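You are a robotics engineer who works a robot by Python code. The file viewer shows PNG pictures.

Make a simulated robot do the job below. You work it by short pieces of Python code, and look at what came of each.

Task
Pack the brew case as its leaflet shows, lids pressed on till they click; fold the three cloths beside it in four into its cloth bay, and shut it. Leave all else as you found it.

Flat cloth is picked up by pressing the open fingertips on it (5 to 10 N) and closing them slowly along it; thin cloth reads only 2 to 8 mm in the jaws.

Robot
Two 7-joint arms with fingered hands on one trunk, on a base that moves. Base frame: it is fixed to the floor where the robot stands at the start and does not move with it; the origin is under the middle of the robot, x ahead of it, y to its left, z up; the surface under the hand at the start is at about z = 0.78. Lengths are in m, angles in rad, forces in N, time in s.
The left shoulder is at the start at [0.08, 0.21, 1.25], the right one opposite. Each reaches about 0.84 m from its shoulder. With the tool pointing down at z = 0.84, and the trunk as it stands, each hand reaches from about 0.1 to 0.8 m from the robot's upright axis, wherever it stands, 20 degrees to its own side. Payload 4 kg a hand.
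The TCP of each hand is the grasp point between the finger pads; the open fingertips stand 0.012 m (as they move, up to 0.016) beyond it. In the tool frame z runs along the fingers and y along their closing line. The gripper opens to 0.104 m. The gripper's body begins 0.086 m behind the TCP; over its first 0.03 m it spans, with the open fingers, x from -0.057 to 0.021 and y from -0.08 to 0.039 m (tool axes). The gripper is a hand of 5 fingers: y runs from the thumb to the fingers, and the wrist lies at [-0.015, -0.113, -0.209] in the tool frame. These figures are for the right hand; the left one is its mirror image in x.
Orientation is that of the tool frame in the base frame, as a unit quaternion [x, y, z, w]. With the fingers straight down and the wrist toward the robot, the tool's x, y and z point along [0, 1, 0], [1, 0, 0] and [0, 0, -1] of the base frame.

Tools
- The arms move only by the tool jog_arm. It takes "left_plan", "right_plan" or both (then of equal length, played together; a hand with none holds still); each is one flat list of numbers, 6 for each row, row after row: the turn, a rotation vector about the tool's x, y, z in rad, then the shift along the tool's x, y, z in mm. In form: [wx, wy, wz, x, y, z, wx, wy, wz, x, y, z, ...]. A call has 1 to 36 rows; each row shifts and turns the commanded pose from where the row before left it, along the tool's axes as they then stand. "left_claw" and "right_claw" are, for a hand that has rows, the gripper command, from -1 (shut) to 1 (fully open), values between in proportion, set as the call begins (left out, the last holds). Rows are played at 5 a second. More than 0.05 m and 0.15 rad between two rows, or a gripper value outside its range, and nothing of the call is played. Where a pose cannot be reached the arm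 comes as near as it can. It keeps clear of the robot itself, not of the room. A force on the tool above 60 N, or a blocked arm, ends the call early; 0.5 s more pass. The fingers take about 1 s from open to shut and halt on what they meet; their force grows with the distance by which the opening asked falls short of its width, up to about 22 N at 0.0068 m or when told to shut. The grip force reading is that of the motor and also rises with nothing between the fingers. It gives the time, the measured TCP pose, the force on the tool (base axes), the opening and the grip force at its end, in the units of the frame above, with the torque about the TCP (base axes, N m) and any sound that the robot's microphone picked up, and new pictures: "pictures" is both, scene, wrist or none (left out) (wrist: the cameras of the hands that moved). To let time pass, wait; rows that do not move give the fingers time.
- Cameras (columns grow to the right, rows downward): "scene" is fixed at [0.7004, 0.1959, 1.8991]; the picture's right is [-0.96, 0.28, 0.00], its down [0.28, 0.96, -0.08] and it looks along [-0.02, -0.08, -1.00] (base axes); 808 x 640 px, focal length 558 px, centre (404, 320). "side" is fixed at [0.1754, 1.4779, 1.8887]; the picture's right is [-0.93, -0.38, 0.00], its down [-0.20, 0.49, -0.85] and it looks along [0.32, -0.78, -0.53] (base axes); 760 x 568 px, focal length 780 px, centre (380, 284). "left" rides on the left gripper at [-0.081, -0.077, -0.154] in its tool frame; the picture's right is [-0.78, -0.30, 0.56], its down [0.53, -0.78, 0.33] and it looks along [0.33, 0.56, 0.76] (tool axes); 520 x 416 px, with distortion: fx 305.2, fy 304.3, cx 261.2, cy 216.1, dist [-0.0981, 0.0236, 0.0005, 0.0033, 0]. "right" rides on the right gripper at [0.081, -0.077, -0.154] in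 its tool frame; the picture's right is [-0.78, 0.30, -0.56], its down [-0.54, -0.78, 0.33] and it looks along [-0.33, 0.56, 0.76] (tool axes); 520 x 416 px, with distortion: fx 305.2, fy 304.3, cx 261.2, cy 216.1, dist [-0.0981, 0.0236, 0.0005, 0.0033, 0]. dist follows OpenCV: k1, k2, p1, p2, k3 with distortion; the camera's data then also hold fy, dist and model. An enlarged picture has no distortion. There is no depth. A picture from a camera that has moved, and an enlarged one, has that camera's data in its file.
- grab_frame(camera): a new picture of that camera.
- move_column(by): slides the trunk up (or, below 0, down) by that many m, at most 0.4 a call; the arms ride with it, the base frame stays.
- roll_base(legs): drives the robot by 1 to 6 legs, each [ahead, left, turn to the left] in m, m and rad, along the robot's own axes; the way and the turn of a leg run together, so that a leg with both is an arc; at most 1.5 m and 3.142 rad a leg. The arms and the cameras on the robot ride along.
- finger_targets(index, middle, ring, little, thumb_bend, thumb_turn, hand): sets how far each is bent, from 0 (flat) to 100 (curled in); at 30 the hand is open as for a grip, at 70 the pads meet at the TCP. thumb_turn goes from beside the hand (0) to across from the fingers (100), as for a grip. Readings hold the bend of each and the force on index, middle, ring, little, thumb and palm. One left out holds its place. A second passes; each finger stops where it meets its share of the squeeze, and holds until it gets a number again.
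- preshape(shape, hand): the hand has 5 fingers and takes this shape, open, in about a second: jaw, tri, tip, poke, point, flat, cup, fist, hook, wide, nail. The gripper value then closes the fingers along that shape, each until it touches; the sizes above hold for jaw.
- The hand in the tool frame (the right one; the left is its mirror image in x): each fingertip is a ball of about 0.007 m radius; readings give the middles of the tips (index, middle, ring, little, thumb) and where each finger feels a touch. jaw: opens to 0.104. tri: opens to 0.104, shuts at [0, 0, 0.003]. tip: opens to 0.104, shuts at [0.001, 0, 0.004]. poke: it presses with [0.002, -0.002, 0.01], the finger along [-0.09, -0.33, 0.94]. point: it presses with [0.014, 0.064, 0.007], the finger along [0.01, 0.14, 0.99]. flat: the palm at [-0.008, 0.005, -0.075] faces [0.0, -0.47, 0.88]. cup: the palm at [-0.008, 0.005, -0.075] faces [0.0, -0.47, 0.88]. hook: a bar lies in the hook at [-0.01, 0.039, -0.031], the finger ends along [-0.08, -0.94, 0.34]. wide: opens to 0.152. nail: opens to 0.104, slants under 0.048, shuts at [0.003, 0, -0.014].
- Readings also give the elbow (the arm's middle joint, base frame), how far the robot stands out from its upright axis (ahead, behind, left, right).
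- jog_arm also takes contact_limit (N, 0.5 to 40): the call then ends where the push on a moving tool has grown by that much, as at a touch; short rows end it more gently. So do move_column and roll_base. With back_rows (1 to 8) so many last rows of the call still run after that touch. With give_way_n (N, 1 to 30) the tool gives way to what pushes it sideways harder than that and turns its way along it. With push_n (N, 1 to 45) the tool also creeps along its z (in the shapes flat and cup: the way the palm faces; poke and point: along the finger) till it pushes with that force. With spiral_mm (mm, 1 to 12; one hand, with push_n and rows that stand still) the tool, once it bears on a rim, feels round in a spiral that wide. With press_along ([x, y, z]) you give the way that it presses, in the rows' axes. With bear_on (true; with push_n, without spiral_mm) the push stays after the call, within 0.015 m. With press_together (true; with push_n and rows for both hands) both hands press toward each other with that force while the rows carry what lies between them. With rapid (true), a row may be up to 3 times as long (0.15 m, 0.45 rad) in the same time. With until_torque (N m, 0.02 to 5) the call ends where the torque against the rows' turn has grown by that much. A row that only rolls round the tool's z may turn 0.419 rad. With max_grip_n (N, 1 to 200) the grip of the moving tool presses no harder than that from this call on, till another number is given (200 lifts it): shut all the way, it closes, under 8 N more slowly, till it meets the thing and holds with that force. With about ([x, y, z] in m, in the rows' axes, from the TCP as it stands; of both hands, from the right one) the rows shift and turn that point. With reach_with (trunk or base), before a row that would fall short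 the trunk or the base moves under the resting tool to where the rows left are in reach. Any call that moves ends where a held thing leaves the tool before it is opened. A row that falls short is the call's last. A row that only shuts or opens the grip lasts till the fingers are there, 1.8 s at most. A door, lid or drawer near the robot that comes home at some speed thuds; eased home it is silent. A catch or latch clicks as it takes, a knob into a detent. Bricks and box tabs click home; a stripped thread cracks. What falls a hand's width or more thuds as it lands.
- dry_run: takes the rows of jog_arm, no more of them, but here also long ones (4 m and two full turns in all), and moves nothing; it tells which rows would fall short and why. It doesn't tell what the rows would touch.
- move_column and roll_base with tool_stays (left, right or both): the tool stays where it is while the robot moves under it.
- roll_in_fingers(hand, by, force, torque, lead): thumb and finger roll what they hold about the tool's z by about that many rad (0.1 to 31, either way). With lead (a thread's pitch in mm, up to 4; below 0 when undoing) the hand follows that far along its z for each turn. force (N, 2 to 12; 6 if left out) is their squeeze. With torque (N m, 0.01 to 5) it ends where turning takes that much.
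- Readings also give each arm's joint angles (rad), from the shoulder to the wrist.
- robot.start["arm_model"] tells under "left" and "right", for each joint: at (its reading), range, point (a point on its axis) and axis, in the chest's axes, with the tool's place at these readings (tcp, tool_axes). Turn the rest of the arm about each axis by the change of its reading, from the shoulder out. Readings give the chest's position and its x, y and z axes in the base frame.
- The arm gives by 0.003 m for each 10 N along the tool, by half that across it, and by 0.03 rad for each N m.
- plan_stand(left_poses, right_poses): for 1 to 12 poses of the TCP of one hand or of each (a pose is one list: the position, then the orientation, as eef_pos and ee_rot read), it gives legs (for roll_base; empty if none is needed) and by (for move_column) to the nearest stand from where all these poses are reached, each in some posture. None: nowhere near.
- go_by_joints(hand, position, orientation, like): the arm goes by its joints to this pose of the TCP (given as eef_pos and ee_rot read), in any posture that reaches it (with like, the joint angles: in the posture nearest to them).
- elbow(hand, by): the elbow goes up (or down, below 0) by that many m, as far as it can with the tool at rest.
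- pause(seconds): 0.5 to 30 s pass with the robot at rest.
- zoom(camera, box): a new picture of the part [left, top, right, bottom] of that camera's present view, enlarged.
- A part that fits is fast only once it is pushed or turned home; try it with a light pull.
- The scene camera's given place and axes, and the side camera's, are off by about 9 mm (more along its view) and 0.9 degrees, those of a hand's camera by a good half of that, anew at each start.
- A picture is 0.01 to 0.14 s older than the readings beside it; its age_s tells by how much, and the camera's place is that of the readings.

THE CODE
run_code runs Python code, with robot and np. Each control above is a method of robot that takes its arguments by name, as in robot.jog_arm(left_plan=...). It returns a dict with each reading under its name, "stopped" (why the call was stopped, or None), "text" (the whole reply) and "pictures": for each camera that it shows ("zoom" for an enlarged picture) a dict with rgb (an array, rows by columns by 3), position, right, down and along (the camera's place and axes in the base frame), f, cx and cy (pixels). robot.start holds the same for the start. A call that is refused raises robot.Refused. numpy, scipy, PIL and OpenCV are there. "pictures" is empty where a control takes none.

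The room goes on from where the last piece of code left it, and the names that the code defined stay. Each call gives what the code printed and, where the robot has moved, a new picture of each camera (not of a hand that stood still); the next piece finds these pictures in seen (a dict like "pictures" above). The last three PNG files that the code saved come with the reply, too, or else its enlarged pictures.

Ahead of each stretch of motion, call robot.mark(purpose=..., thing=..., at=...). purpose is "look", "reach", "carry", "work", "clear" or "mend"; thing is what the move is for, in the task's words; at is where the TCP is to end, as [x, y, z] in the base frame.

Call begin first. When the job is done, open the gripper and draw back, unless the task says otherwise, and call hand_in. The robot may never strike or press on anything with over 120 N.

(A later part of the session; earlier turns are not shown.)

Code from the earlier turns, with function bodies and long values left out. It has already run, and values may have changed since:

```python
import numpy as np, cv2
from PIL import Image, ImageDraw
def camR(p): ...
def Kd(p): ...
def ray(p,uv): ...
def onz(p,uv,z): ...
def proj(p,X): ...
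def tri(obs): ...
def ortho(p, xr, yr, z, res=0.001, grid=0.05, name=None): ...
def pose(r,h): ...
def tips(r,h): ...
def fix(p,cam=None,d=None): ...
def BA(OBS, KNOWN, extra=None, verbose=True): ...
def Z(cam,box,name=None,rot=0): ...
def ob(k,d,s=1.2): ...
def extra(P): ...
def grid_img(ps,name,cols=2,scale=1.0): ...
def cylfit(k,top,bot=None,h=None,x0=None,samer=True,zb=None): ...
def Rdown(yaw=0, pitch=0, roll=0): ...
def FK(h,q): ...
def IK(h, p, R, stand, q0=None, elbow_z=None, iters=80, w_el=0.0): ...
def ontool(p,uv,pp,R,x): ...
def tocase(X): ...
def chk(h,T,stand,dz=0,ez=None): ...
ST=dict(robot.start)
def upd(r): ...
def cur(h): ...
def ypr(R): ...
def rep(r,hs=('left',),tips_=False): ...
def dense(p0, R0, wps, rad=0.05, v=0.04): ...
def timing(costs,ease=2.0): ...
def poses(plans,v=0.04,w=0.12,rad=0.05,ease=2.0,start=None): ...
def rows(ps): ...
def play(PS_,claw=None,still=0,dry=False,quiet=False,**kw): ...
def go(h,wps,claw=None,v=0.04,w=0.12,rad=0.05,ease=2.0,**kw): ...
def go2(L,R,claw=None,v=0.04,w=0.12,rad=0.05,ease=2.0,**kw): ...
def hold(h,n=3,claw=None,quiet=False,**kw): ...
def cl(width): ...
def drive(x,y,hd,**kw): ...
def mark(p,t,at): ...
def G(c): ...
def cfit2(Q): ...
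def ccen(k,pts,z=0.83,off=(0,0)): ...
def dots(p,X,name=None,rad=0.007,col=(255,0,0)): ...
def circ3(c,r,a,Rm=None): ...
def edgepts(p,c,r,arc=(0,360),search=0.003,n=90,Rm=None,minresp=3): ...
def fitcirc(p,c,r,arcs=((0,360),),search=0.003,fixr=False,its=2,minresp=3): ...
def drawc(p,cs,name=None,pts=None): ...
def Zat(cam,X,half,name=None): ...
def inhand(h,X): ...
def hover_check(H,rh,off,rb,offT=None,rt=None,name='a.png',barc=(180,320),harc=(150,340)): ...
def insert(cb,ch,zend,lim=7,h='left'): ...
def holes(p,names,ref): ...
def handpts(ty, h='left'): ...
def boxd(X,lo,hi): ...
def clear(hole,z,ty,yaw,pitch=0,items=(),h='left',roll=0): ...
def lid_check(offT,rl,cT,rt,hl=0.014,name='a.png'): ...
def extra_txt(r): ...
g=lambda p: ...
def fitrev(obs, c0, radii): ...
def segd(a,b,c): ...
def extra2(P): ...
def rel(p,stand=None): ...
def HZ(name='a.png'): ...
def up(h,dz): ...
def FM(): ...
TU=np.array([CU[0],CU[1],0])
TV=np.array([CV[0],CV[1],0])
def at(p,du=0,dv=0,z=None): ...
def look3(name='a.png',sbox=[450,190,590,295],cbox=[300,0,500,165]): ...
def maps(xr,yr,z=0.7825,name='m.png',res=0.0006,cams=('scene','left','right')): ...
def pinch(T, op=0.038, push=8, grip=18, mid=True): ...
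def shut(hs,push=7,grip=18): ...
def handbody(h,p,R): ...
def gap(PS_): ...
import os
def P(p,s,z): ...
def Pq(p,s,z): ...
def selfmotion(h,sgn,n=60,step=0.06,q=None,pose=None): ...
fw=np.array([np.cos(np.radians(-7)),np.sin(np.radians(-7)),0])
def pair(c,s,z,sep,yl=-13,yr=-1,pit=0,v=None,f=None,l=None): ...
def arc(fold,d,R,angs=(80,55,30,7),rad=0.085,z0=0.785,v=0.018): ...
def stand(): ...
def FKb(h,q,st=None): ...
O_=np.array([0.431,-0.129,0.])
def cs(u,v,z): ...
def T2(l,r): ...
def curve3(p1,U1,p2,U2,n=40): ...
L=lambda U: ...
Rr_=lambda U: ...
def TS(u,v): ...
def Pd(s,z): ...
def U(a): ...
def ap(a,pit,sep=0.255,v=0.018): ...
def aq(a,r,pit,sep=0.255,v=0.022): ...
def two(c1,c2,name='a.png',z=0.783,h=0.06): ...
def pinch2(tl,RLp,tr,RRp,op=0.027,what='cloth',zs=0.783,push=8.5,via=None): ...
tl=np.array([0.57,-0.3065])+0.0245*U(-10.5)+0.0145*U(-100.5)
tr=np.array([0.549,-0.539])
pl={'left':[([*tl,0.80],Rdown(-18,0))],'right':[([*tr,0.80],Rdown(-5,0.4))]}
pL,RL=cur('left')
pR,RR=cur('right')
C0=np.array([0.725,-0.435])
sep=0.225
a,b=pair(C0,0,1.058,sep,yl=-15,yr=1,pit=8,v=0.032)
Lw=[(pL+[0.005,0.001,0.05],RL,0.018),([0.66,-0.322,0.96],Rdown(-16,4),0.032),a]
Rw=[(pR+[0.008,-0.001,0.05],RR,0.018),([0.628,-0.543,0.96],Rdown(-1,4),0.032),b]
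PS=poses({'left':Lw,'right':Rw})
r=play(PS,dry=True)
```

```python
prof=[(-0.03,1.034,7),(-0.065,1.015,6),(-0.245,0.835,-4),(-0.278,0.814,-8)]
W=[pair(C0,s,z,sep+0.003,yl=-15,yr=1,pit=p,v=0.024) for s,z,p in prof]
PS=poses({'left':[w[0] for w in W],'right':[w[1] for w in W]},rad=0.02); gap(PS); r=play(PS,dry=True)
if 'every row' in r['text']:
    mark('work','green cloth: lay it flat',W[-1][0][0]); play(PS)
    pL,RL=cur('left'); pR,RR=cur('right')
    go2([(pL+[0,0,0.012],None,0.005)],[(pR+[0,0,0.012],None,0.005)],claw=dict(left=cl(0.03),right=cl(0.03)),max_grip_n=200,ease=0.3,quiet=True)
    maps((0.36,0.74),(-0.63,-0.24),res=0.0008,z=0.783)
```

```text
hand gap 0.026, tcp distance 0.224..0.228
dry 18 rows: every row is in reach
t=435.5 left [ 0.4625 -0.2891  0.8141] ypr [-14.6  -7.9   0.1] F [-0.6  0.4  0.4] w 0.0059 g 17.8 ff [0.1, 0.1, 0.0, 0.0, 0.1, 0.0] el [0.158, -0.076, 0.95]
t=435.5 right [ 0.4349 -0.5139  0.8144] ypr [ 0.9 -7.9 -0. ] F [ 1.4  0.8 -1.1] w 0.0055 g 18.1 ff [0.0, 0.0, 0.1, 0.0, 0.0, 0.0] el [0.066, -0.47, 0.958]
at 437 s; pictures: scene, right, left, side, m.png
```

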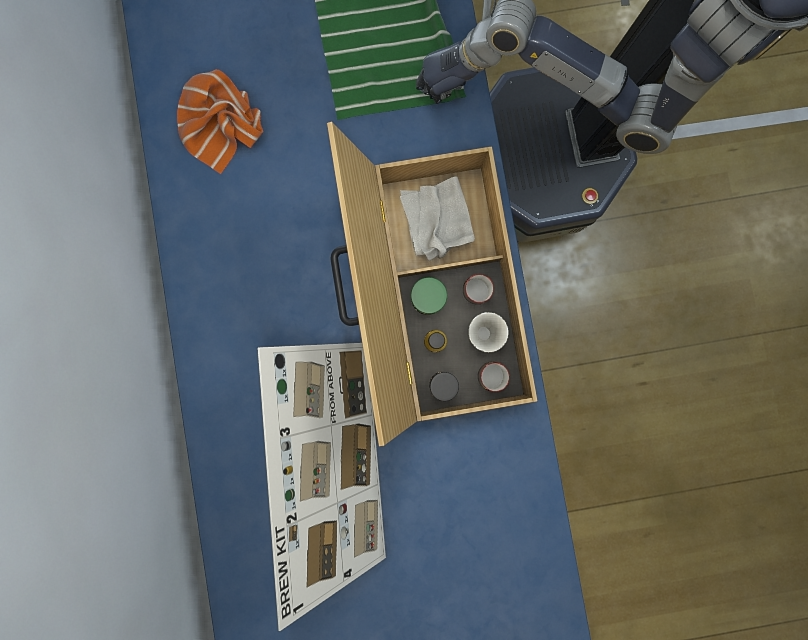

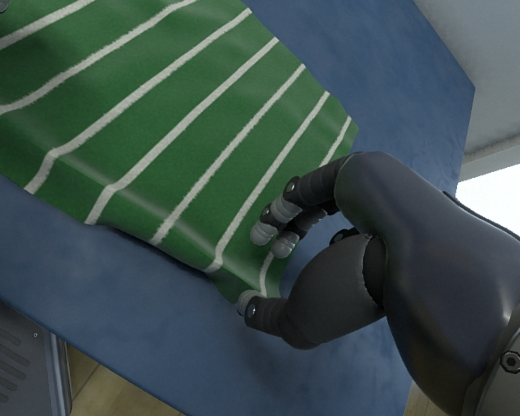

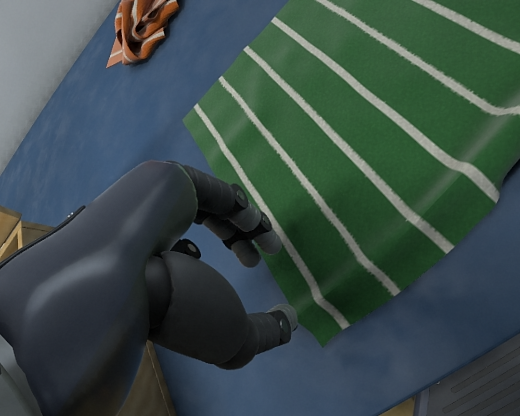

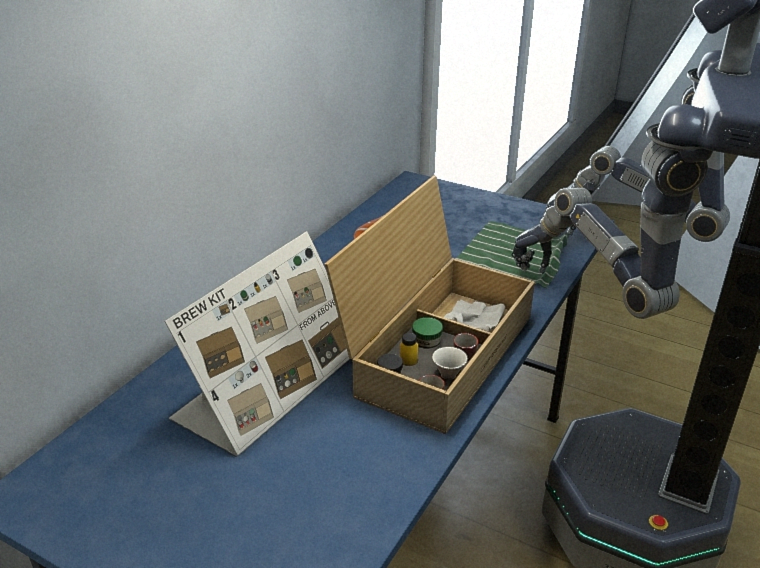

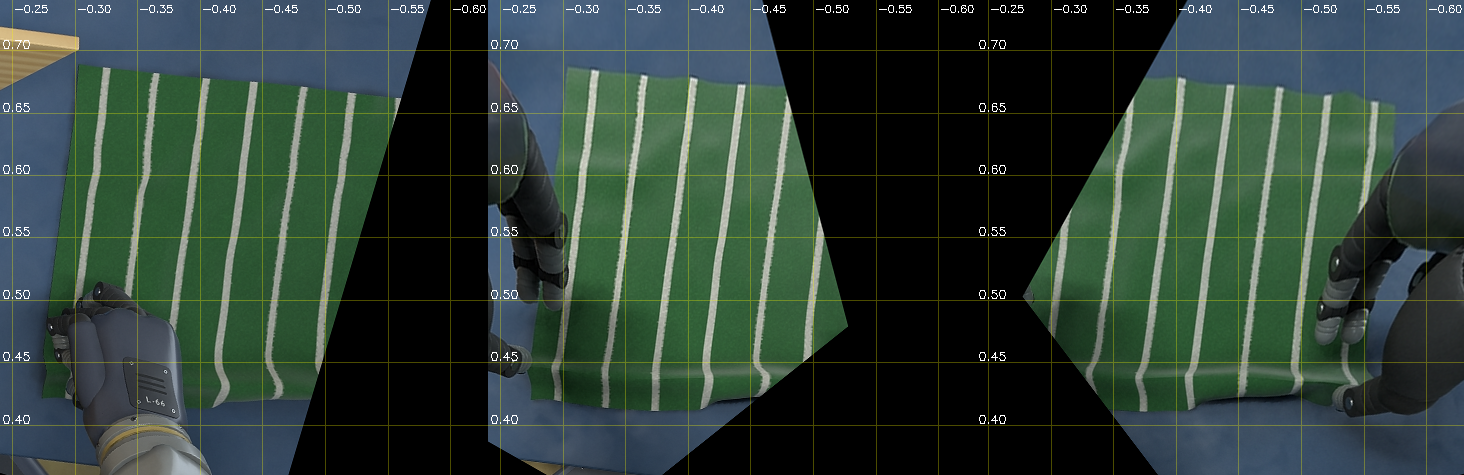

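```python
fl=np.array([0.688,-0.302]); fr_=np.array([0.656,-0.575]); ul=(fl-fr_)/np.linalg.norm(fl-fr_); uf=np.array([ul[1],-ul[0]]); print(uf)
tl=fl-uf*0.1375-ul*0.021; tr=fr_-uf*0.1375+ul*0.021; print(tl,tr)
mark('reach','green cloth: middle line',[*tl,0.794])
if pinch2(tl,Rdown(-11,0),tr,Rdown(-3,0.4),op=0.027):
    maps((0.36,0.74),(-0.63,-0.24),res=0.0008,z=0.783)
```

```text
[ 0.9932 -0.1164]
[ 0.549  -0.3068] [ 0.5219 -0.5381]
hand gap 0.024, tcp distance 0.227..0.233
dry 7 rows: every row is in reach
  * left_mean force [0.53, -1.06, 6.22]
  * right_mean force [0.47, 0.06, 6.78]
t=442.9 left [ 0.5501 -0.3073  0.7914] ypr [-11.    0.2  -0.1] F [ 0.6 -0.6  6.8] w 0.0037 g 17.7 ff [0.0, 0.0, 0.0, 0.0, 0.0, 0.0] el [0.244, -0.046, 0.96]
t=442.9 right [ 0.5234 -0.539   0.7914] ypr [-3.1  0.9 -0.1] F [ 0.  -0.1  6.7] w 0.0048 g 17.6 ff [0.0, 0.0, 0.0, 0.0, 0.1, 0.0] el [0.113, -0.501, 0.95]
at 443 s; pictures: scene, right, left, side, m.png
```

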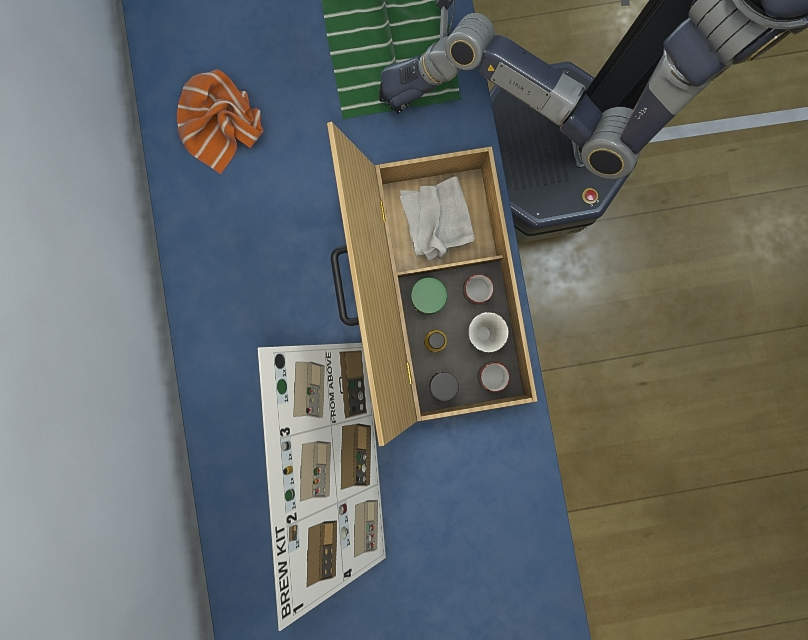

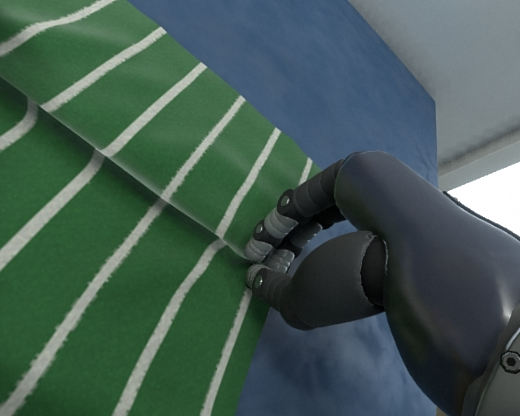

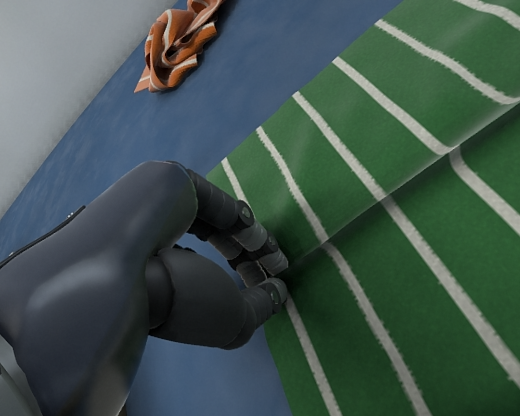

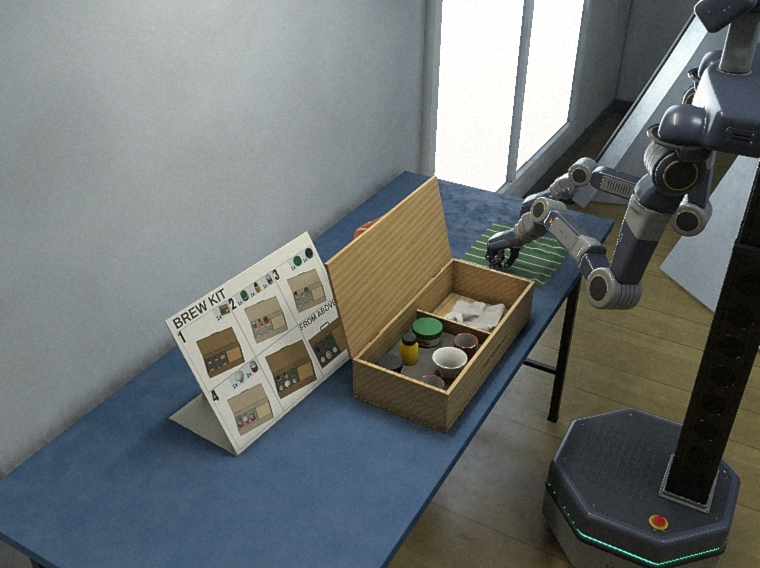

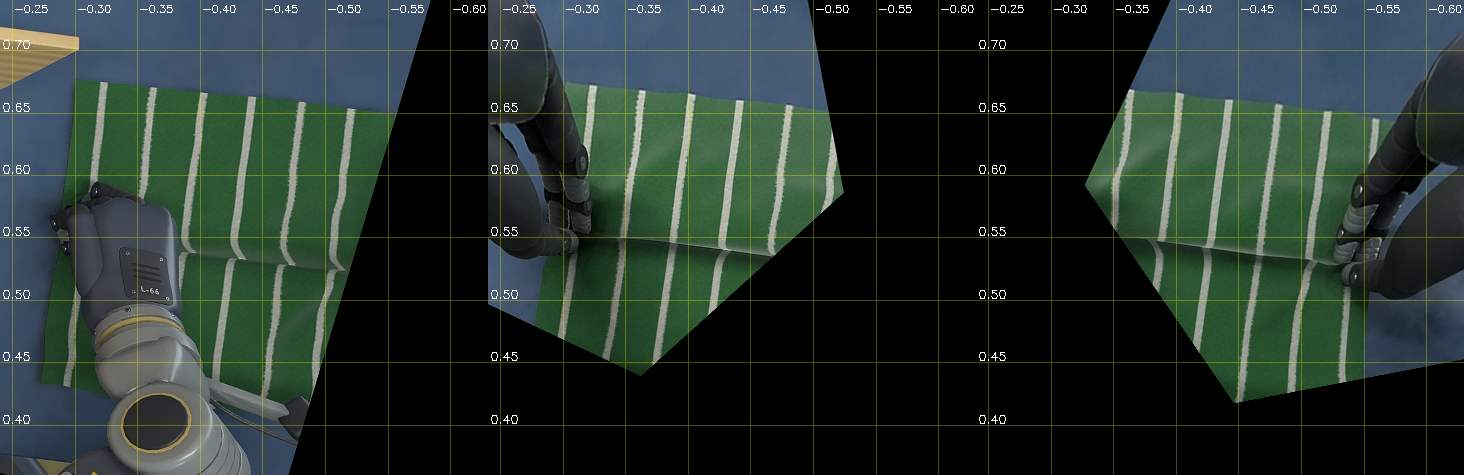

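```python
pL,RL=cur('left'); pR,RR=cur('right')
C0=np.array([0.615,-0.432]); sep=0.235
a,b=pair(C0,0,0.945,sep,yl=-11,yr=-3,pit=5,v=0.028)
Lw=[(pL+[0.002,0.0,0.06],RL,0.018),a]; Rw=[(pR+[0.002,-0.001,0.06],RR,0.018),b]
PS=poses({'left':Lw,'right':Rw}); gap(PS); r=play(PS,dry=True)
if 'every row' in r['text']:
    mark('work','green cloth: first fold',a[0]); play(PS)
    a,b=look3('a.png',sbox=[440,170,560,280],cbox=[300,0,460,128])
```

```text
hand gap 0.026, tcp distance 0.233..0.235
dry 10 rows: every row is in reach
t=445.6 left [ 0.6296 -0.3155  0.9404] ypr [-11.    4.4  -0.1] F [-2.7 -0.4 -2.4] w 0.0011 g 18.3 ff [0.0, 0.0, 0.0, 0.0, 0.0, 0.0] el [0.356, -0.048, 1.01]
t=445.6 right [ 0.6005 -0.5476  0.9396] ypr [-3.   4.4 -0. ] F [-1.2  0.6 -1.5] w 0.0035 g 17.6 ff [0.1, 0.1, 0.1, 0.1, 0.0, 0.0] el [0.222, -0.557, 0.968]
   off target left [ 0.3 -0.1 -4.6]
   off target right [-0.2  1.  -5.4]
at 446 s; pictures: scene, right, left, side, a.png
```

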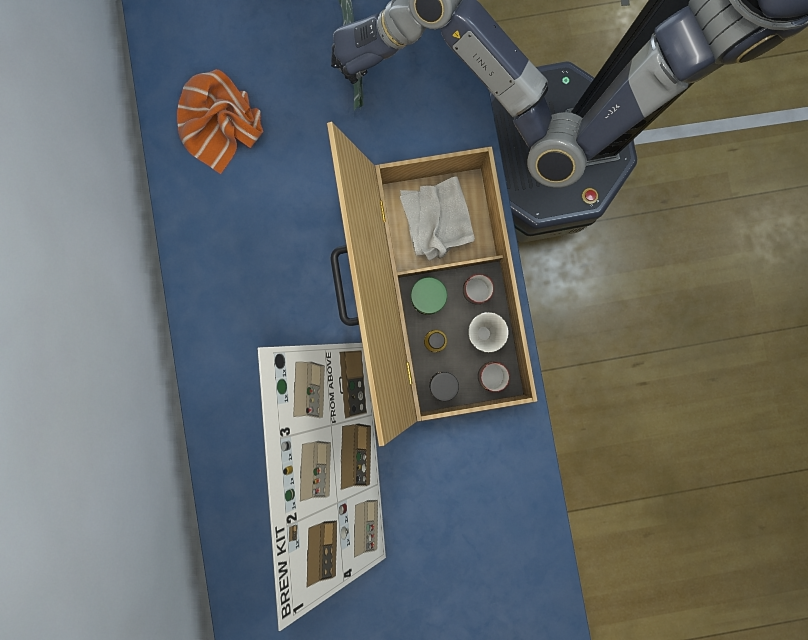

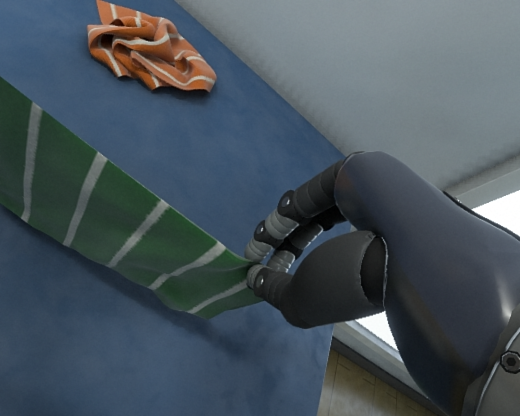

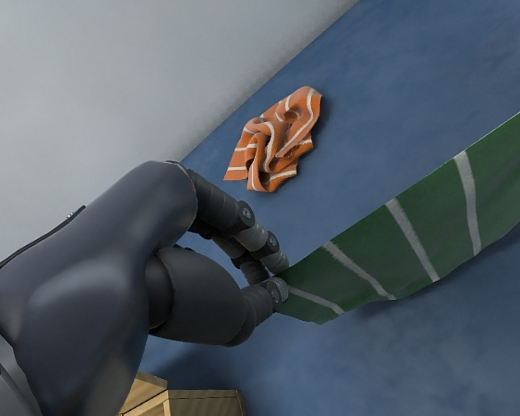

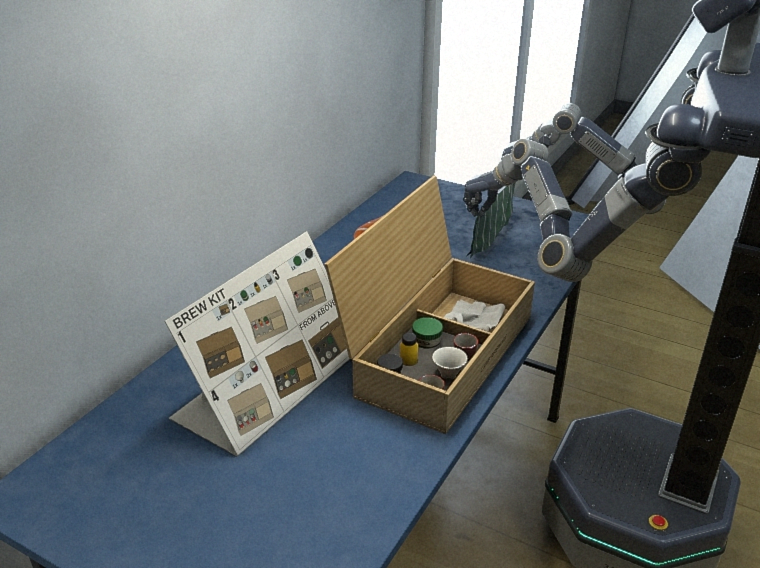

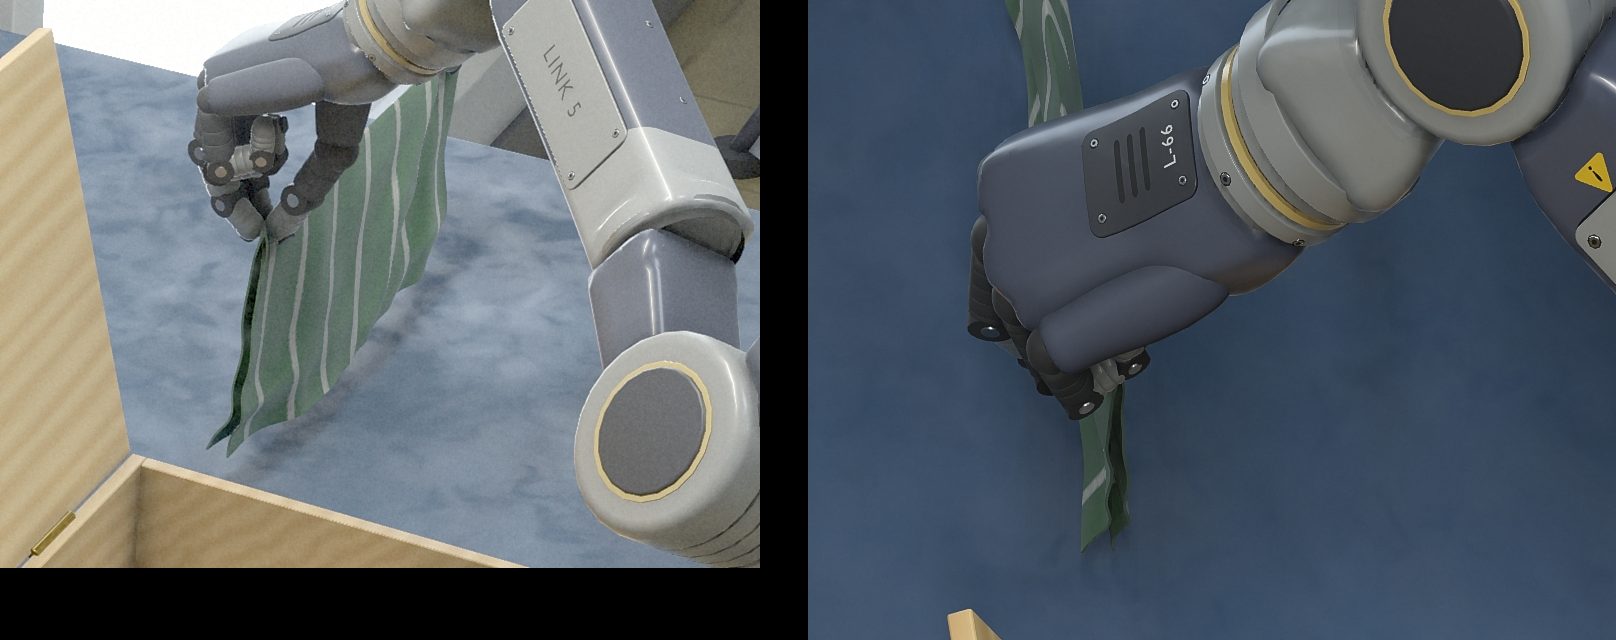

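```python
prof=[(-0.025,0.921,8),(-0.055,0.904,12),(-0.145,0.822,22),(-0.168,0.811,25)]
W=[pair(C0,s,z,sep,yl=-11,yr=-3,pit=p,v=0.02) for s,z,p in prof]
PS=poses({'left':[w[0] for w in W],'right':[w[1] for w in W]},rad=0.02); gap(PS); r=play(PS,dry=True)
if 'every row' in r['text']:
    mark('work','green cloth: first fold',W[-1][0][0]); play(PS)
    pL,RL=cur('left'); pR,RR=cur('right')
    mark('clear','green cloth',pL+[0,0,0.015])
    go2([(pL-fw*0.006+[0,0,0.014],None,0.005)],[(pR-fw*0.006+[0,0,0.014],None,0.005)],claw=dict(left=cl(0.03),right=cl(0.03)),max_grip_n=200,ease=0.3,quiet=True)
    maps((0.38,0.66),(-0.61,-0.24),res=0.0007,z=0.785)
```

```text
hand gap 0.028, tcp distance 0.234..0.235
dry 13 rows: every row is in reach
t=450.3 left [ 0.4626 -0.2945  0.8099] ypr [-11.   25.2   0.2] F [ 0.4 -2.1 -0.5] w 0.0011 g 18.4 ff [0.0, 0.0, 0.0, 0.1, 0.1, 0.0] el [0.007, -0.122, 1.005]
t=450.3 right [ 0.4336 -0.5284  0.8109] ypr [-2.8 24.7 -0. ] F [ 0.   2.6 -1.6] w 0.0035 g 17.9 ff [0.0, 0.1, 0.1, 0.1, 0.0, 0.0] el [-0.041, -0.448, 1.01]
at 452 s; pictures: scene, right, left, side, m.png
```

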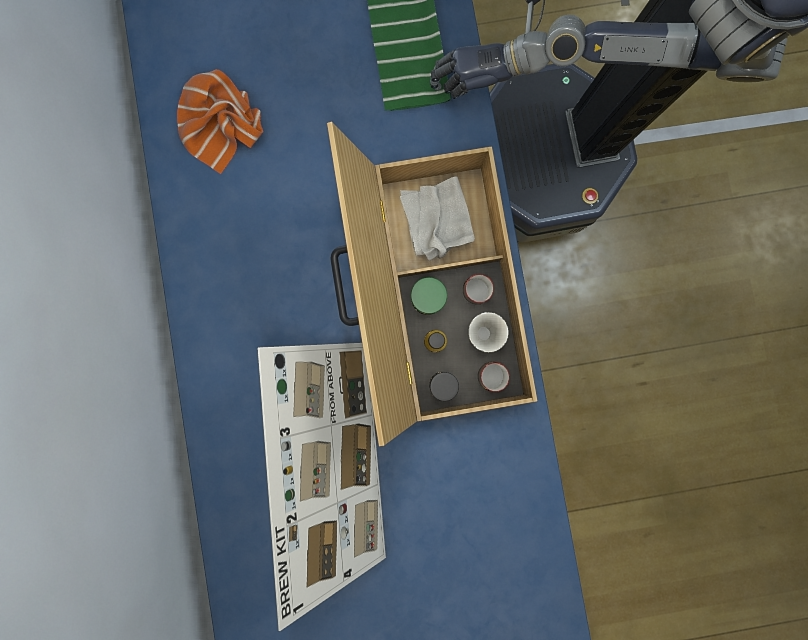

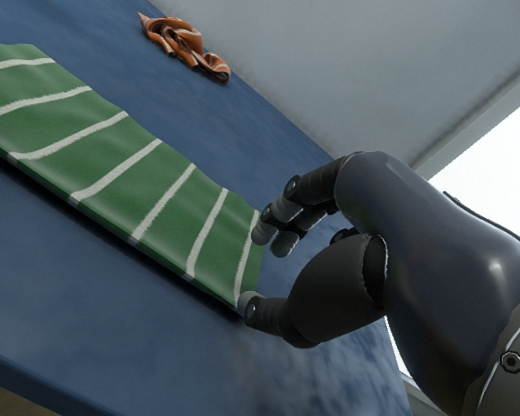

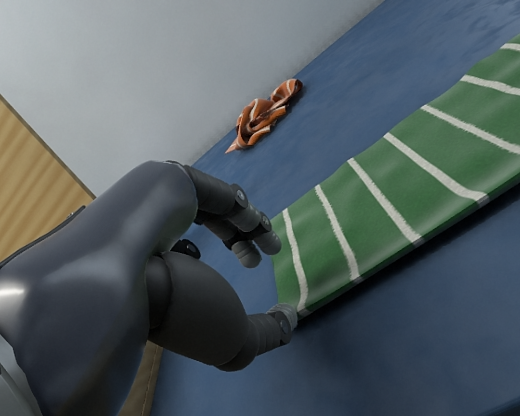

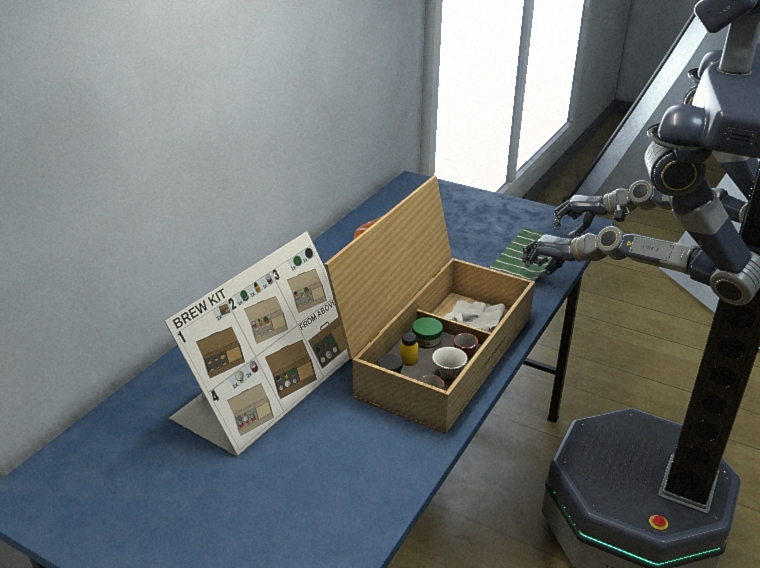

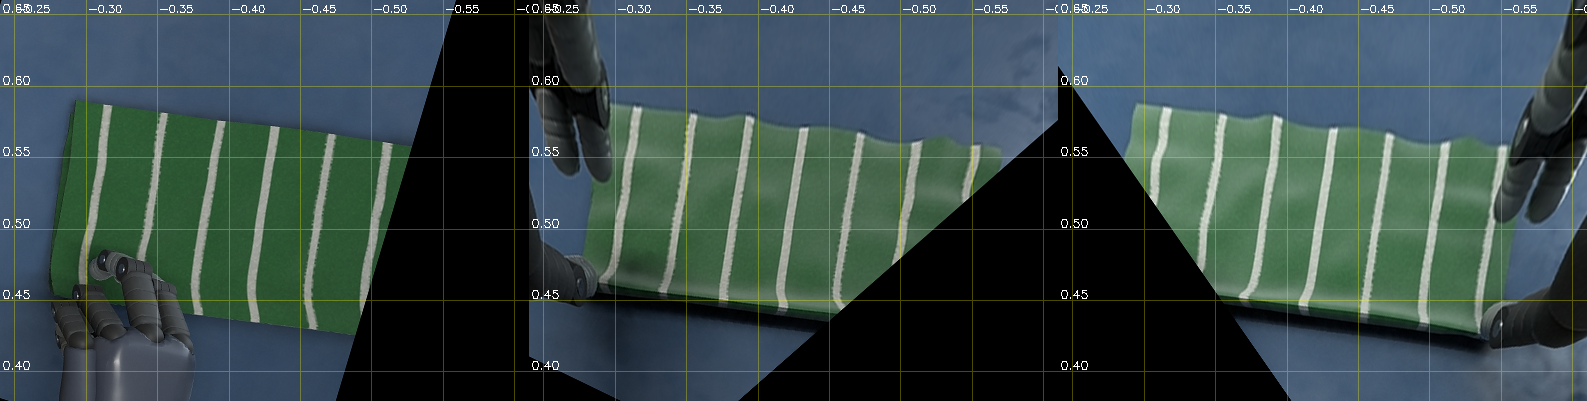

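```python
a=Z('side',[455,285,515,335]); b=Z('scene',[385,165,495,265]); grid_img([g(a),b],'a.png'); print(a['rgb'].shape,b['rgb'].shape)
```

```text
(568, 760, 3) (640, 808, 3)
at 452 s; pictures: a.png
```

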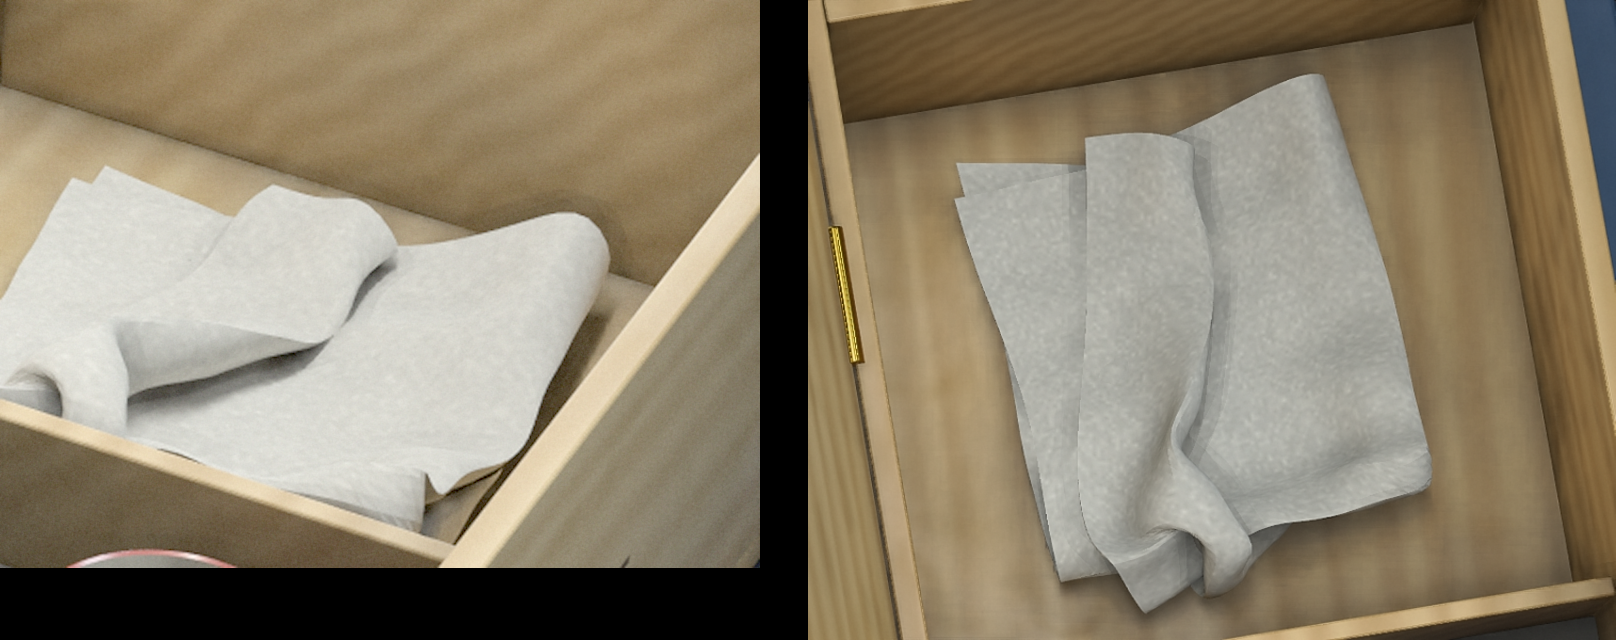

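```python
def uvz(X): d=np.array(X)-O_; return np.array([d[:2]@np.array(TU[:2]),d[:2]@np.array(TV[:2]),X[2]]).round(4)
for k,u,v in [('Q',(105,166),(957,163)),('P',(72,178),(955,198)),('A1',(273,185),(1086,137)),('ridge end',(372,208),(1185,140)),('ridge side',(397,248),(1195,165)),('F1 end',(578,215),(1315,75)),('F1 kink',(437,495),(1425,470)),('F2 kink',(423,473),(1335,478)),('cusp',(115,322),(1172,440))]:
    X,e=TS(u,v); print(k,X,uvz(X),e)
```

```text
Q [ 0.6082 -0.1234  0.7898] [0.1752 0.0273 0.7898] [0.7 0.5]
P [ 0.6124 -0.1121  0.7925] [0.178  0.039  0.7925] [0.2 0.2]
A1 [ 0.5681 -0.117   0.7992] [0.1346 0.0287 0.7992] [0.4 0.3]
ridge end [ 0.5412 -0.1041  0.8084] [0.1063 0.0382 0.8084] [5.4 3.8]
ridge side [ 0.5367 -0.0988  0.8018] [0.1012 0.0429 0.8018] [8.9 6.3]
F1 end [ 0.4976 -0.1105  0.8141] [0.0638 0.0265 0.8141] [4.9 3.5]
F1 kink [0.4987 0.0165 0.8227] [0.0493 0.1527 0.8227] [18.1 12.3]
F2 kink [0.5146 0.0057 0.8149] [0.0664 0.1439 0.8149] [68.1 46.2]
cusp [ 0.5734 -0.0122  0.828 ] [0.127  0.1334 0.828 ] [1.7 1.2]
at 452 s; pictures: none, as the robot has not moved
```

```python
pL,RL=cur('left'); pR,RR=cur('right')
Rw_=Rdown(-7,-15)
Lw=[(pL+[0.01,0,0.06],Rdown(-10,15),0.03),(cs(0.06,-0.09,0.965),Rdown(-8,-5),0.04),(cs(0.065,0.03,0.955),Rw_,0.03),(cs(0.07,0.05,0.90),Rw_,0.02)]
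Rw=[(pR+[0.01,-0.005,0.06],Rdown(-3,15),0.03),([0.49,-0.60,0.92],Rdown(0,8),0.04),([0.52,-0.65,0.93],Rdown(0,5),0.03),([0.53,-0.67,0.93],Rdown(0,5),0.02)]
PS=poses({'left':Lw,'right':Rw}); gap(PS); r=play(PS,dry=True)
if 'every row' in r['text']:
    mark('mend','white cloth: take it out to refold',cs(0.07,0.05,0.812)); play(PS)
    c=Zat('left',cs(0.09,0.06,0.80),0.075); d=Z('side',[455,270,535,335]); grid_img([c,g(d)],'a.png',scale=1.3)
```

```text
hand gap 0.036, tcp distance 0.236..0.583
dry 14 rows: every row is in reach
t=455.5 left [ 0.5073 -0.088   0.8993] ypr [ -7.3 -15.   -0.3] F [-3.2  0.4  0.2] w 0.0315 g 0.1 ff [0.0, 0.1, 0.0, 0.1, 0.1, 0.0] el [0.21, -0.043, 0.954]
t=455.5 right [ 0.5298 -0.6704  0.9299] ypr [-0.2  5.3  0.1] F [-1.3  1.5 -1.6] w 0.0304 g 0.0 ff [0.1, 0.0, 0.1, 0.0, 0.0, 0.0] el [0.187, -0.551, 0.958]
at 455 s; pictures: scene, right, left, side, a.png
```

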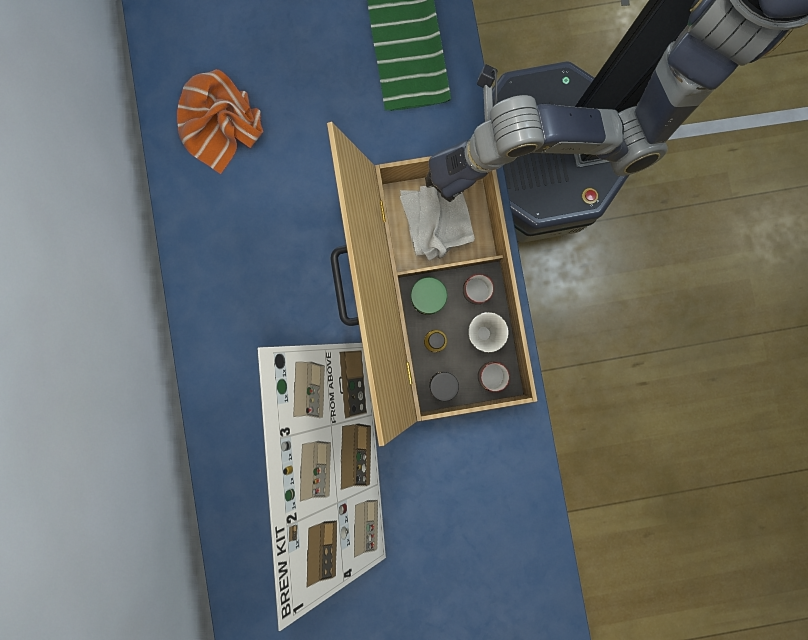

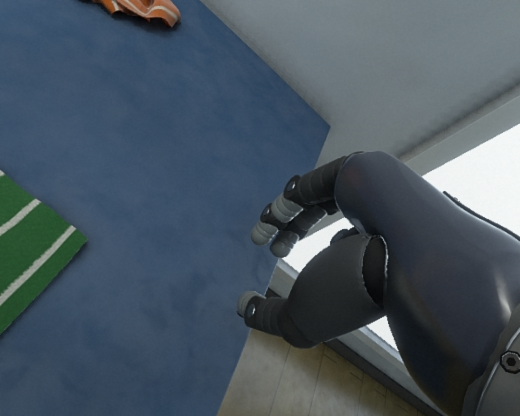

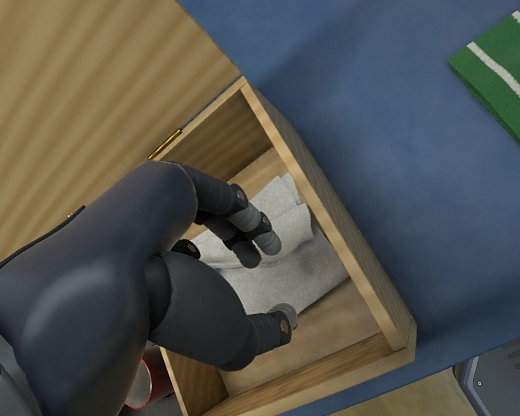

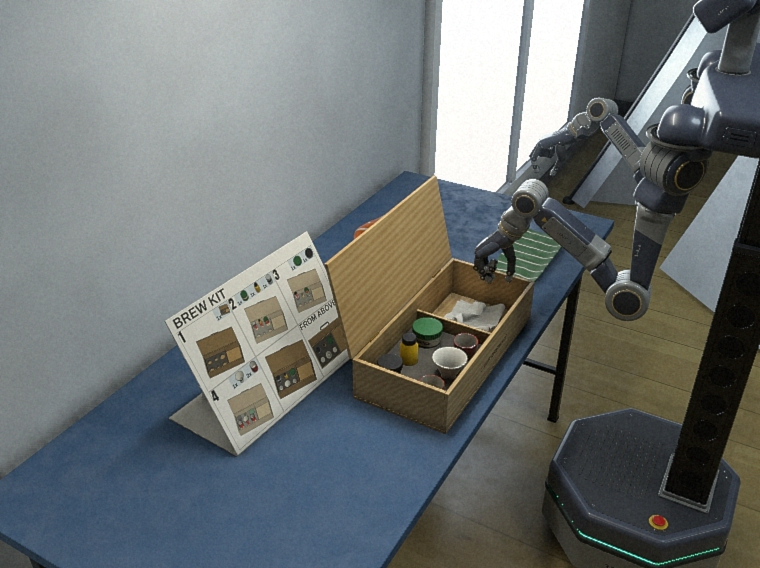

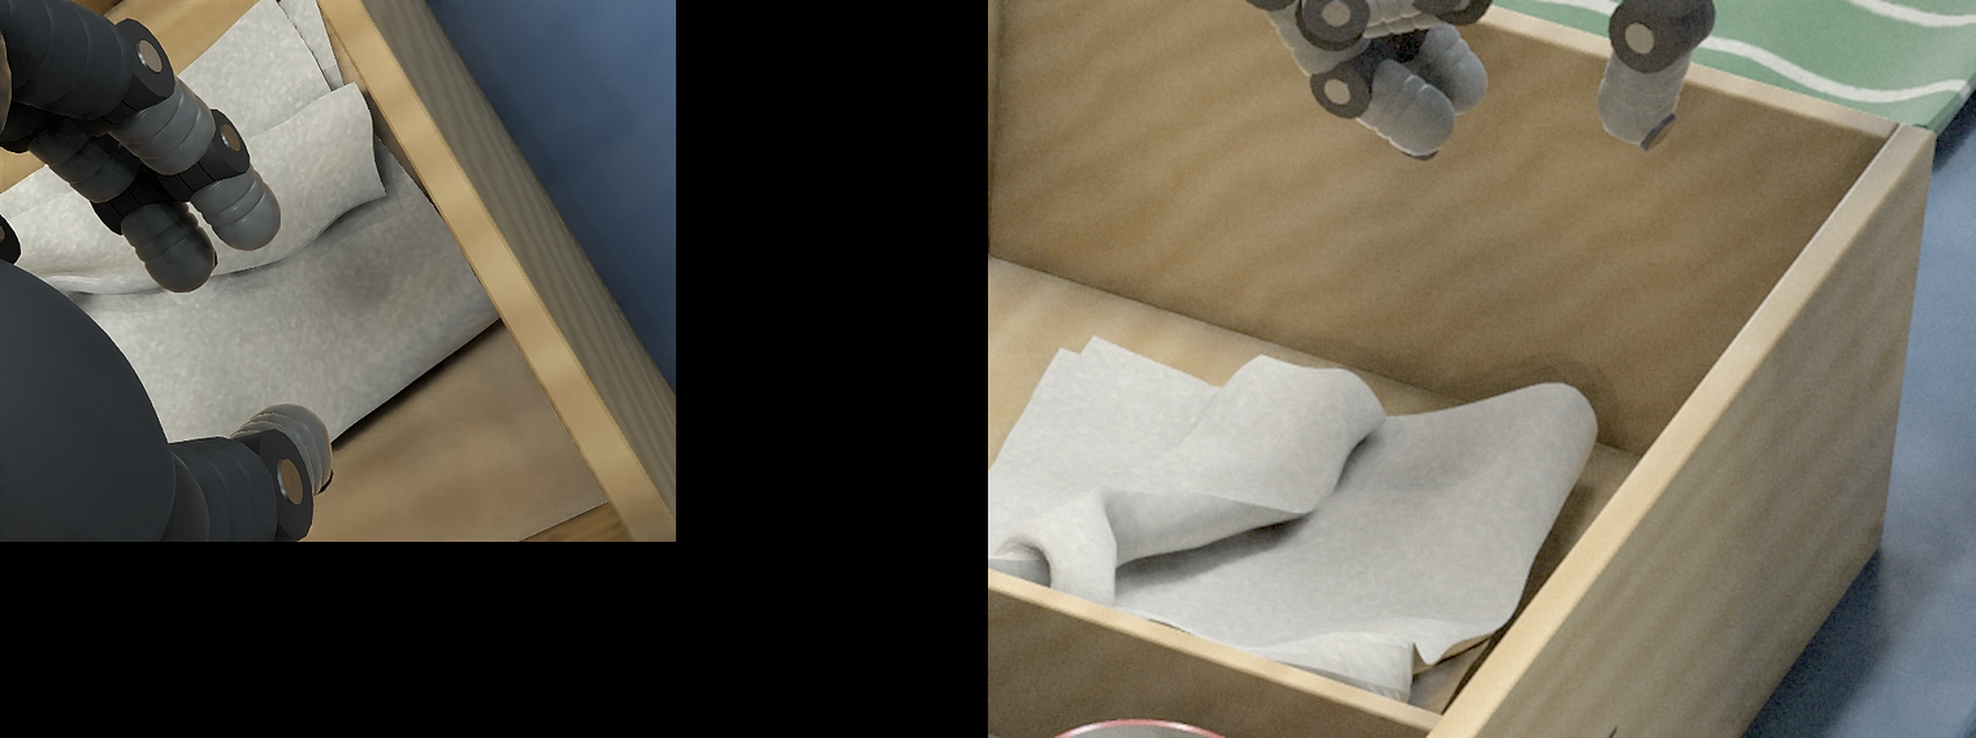

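```python
Rw_=Rdown(-7,-5)
r=go('left',[(cs(0.072,0.047,0.86),Rw_,0.015),(cs(0.069,0.045,0.8125),Rw_,0.01)],claw=cl(0.032),contact_limit=7)
d0=Z('side',[455,270,535,335])
if not r['stopped']:
    hold('left',4,claw=-1,max_grip_n=18)
d=Z('side',[455,270,535,335]); grid_img([g(d0),g(d)],'a.png')
```

```text
t=459.5 left [ 0.5053 -0.0929  0.8124] ypr [-7.  -5.1  0.1] F [ 2.7 -1.4  0.3] w 0.033 g 0.1 ff [0.0, 0.0, 0.0, 0.0, 0.1, 0.0] el [0.126, -0.121, 0.956]
  * left_mean force [1.93, -1.44, 0.56]
  * right_mean force [-1.06, 1.31, -1.87]
t=461.6 left [ 0.5053 -0.0929  0.8125] ypr [-7.  -5.1  0.1] F [-4.   0.8  0.9] w 0.0 g 18.1 ff [0.0, 0.0, 0.1, 0.0, 0.1, 0.0] el [0.126, -0.121, 0.956]
at 462 s; pictures: scene, left, side, a.png
```

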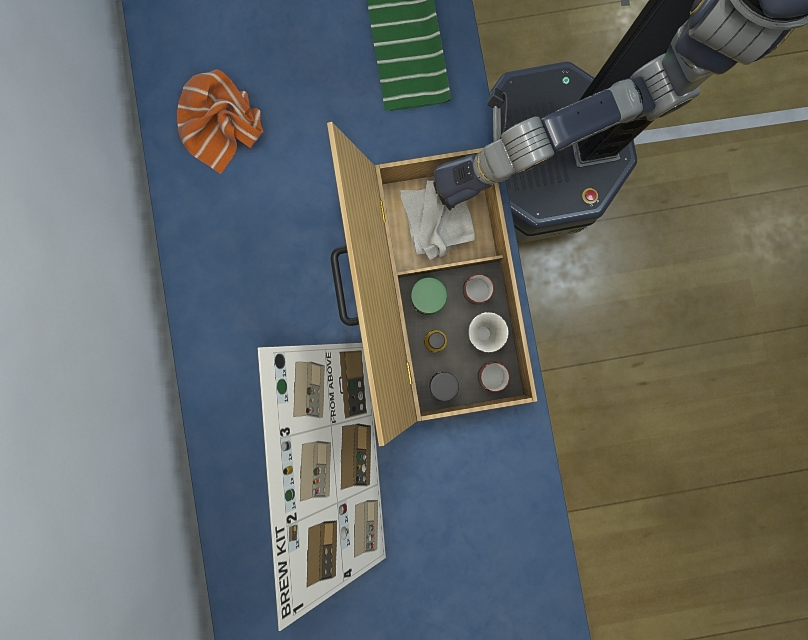

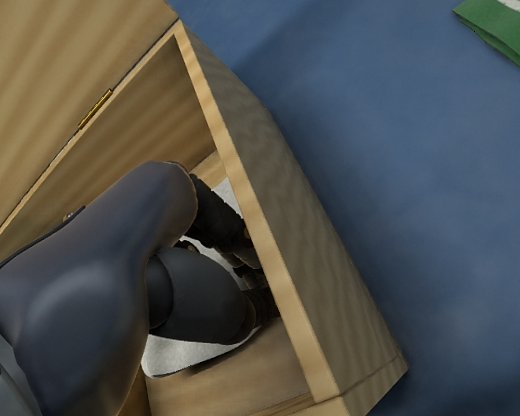

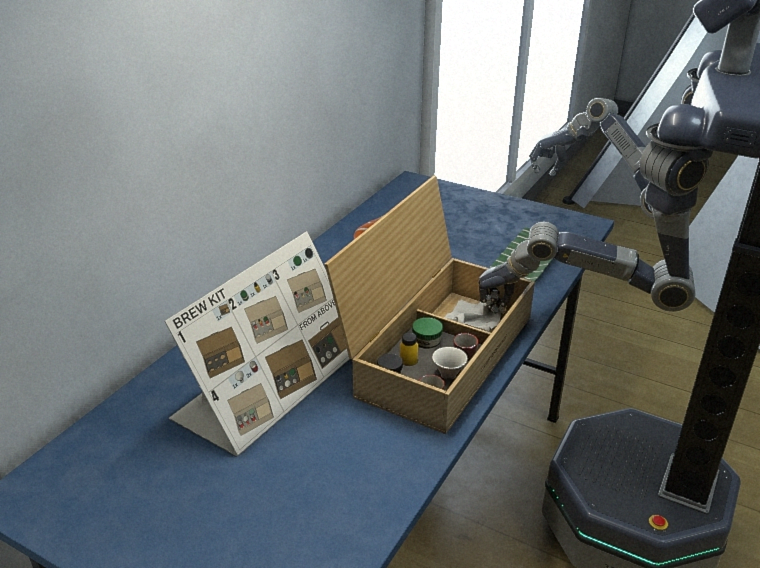

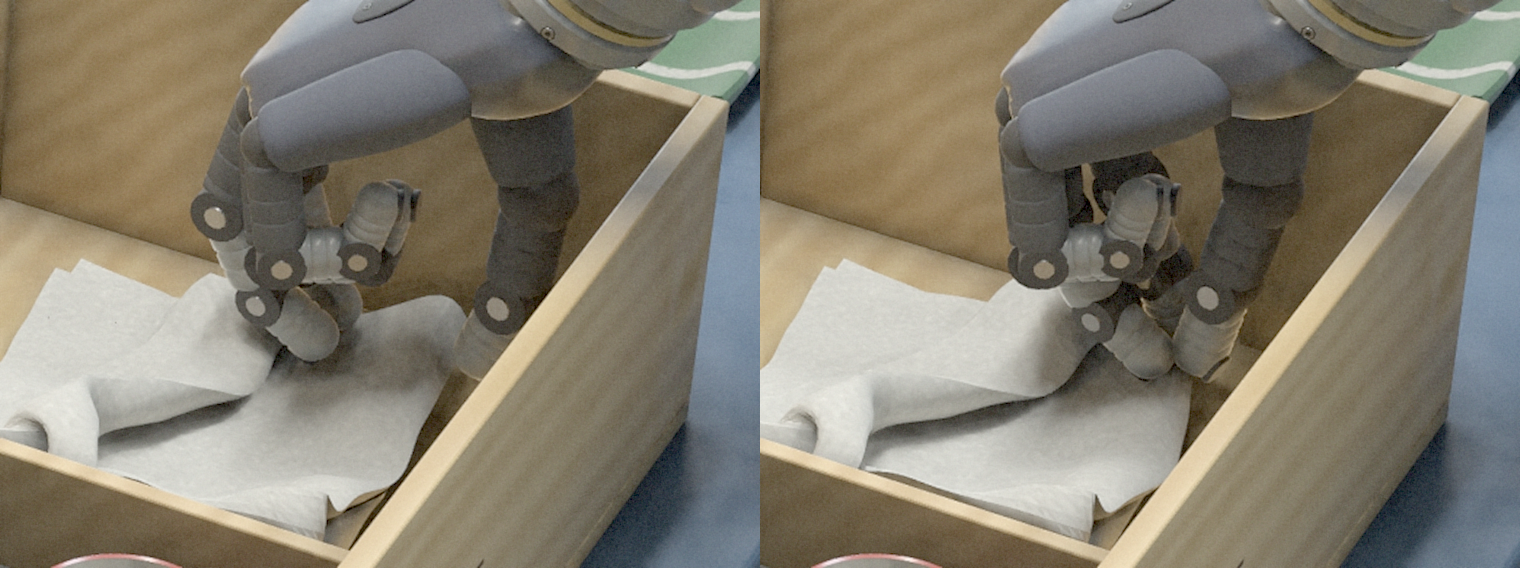

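```python
rep(ST,('left',),True)
go('left',[(cs(0.075,0.05,0.86),Rw_,0.015)])
d=Z('side',[465,265,530,325]); c=Z('left',[170,200,350,344]); grid_img([g(d),c],'a.png',scale=1.2)
```

```text
* left_mean force [1.93, -1.44, 0.56]
  * right_mean force [-1.06, 1.31, -1.87]
t=461.6 left [ 0.5053 -0.0929  0.8125] ypr [-7.  -5.1  0.1] F [-4.   0.8  0.9] w 0.0 g 18.1 ff [0.0, 0.0, 0.1, 0.0, 0.1, 0.0] el [0.126, -0.121, 0.956]
   tips [[-0.0088, -0.0006, 0.0025], [0.0087, -0.0003, 0.0046], [0.0249, -0.0071, -0.0564], [0.0363, -0.0082, -0.0632], [0.0005, -0.012, 0.0035]] bend [71.0, 71.0, 96.0, 97.0, 70.0, 100.0] q [0.881, -0.152, -0.611, 1.885, 0.08, -1.227, -0.319]
t=464.1 left [ 0.5116 -0.0887  0.8601] ypr [-6.9 -4.6 -0. ] F [ 1.6  1.8 -3. ] w 0.0 g 17.9 ff [0.1, 0.1, 0.0, 0.0, 0.0, 0.0] el [0.146, -0.1, 0.951]
at 464 s; pictures: scene, left, side, a.png
```

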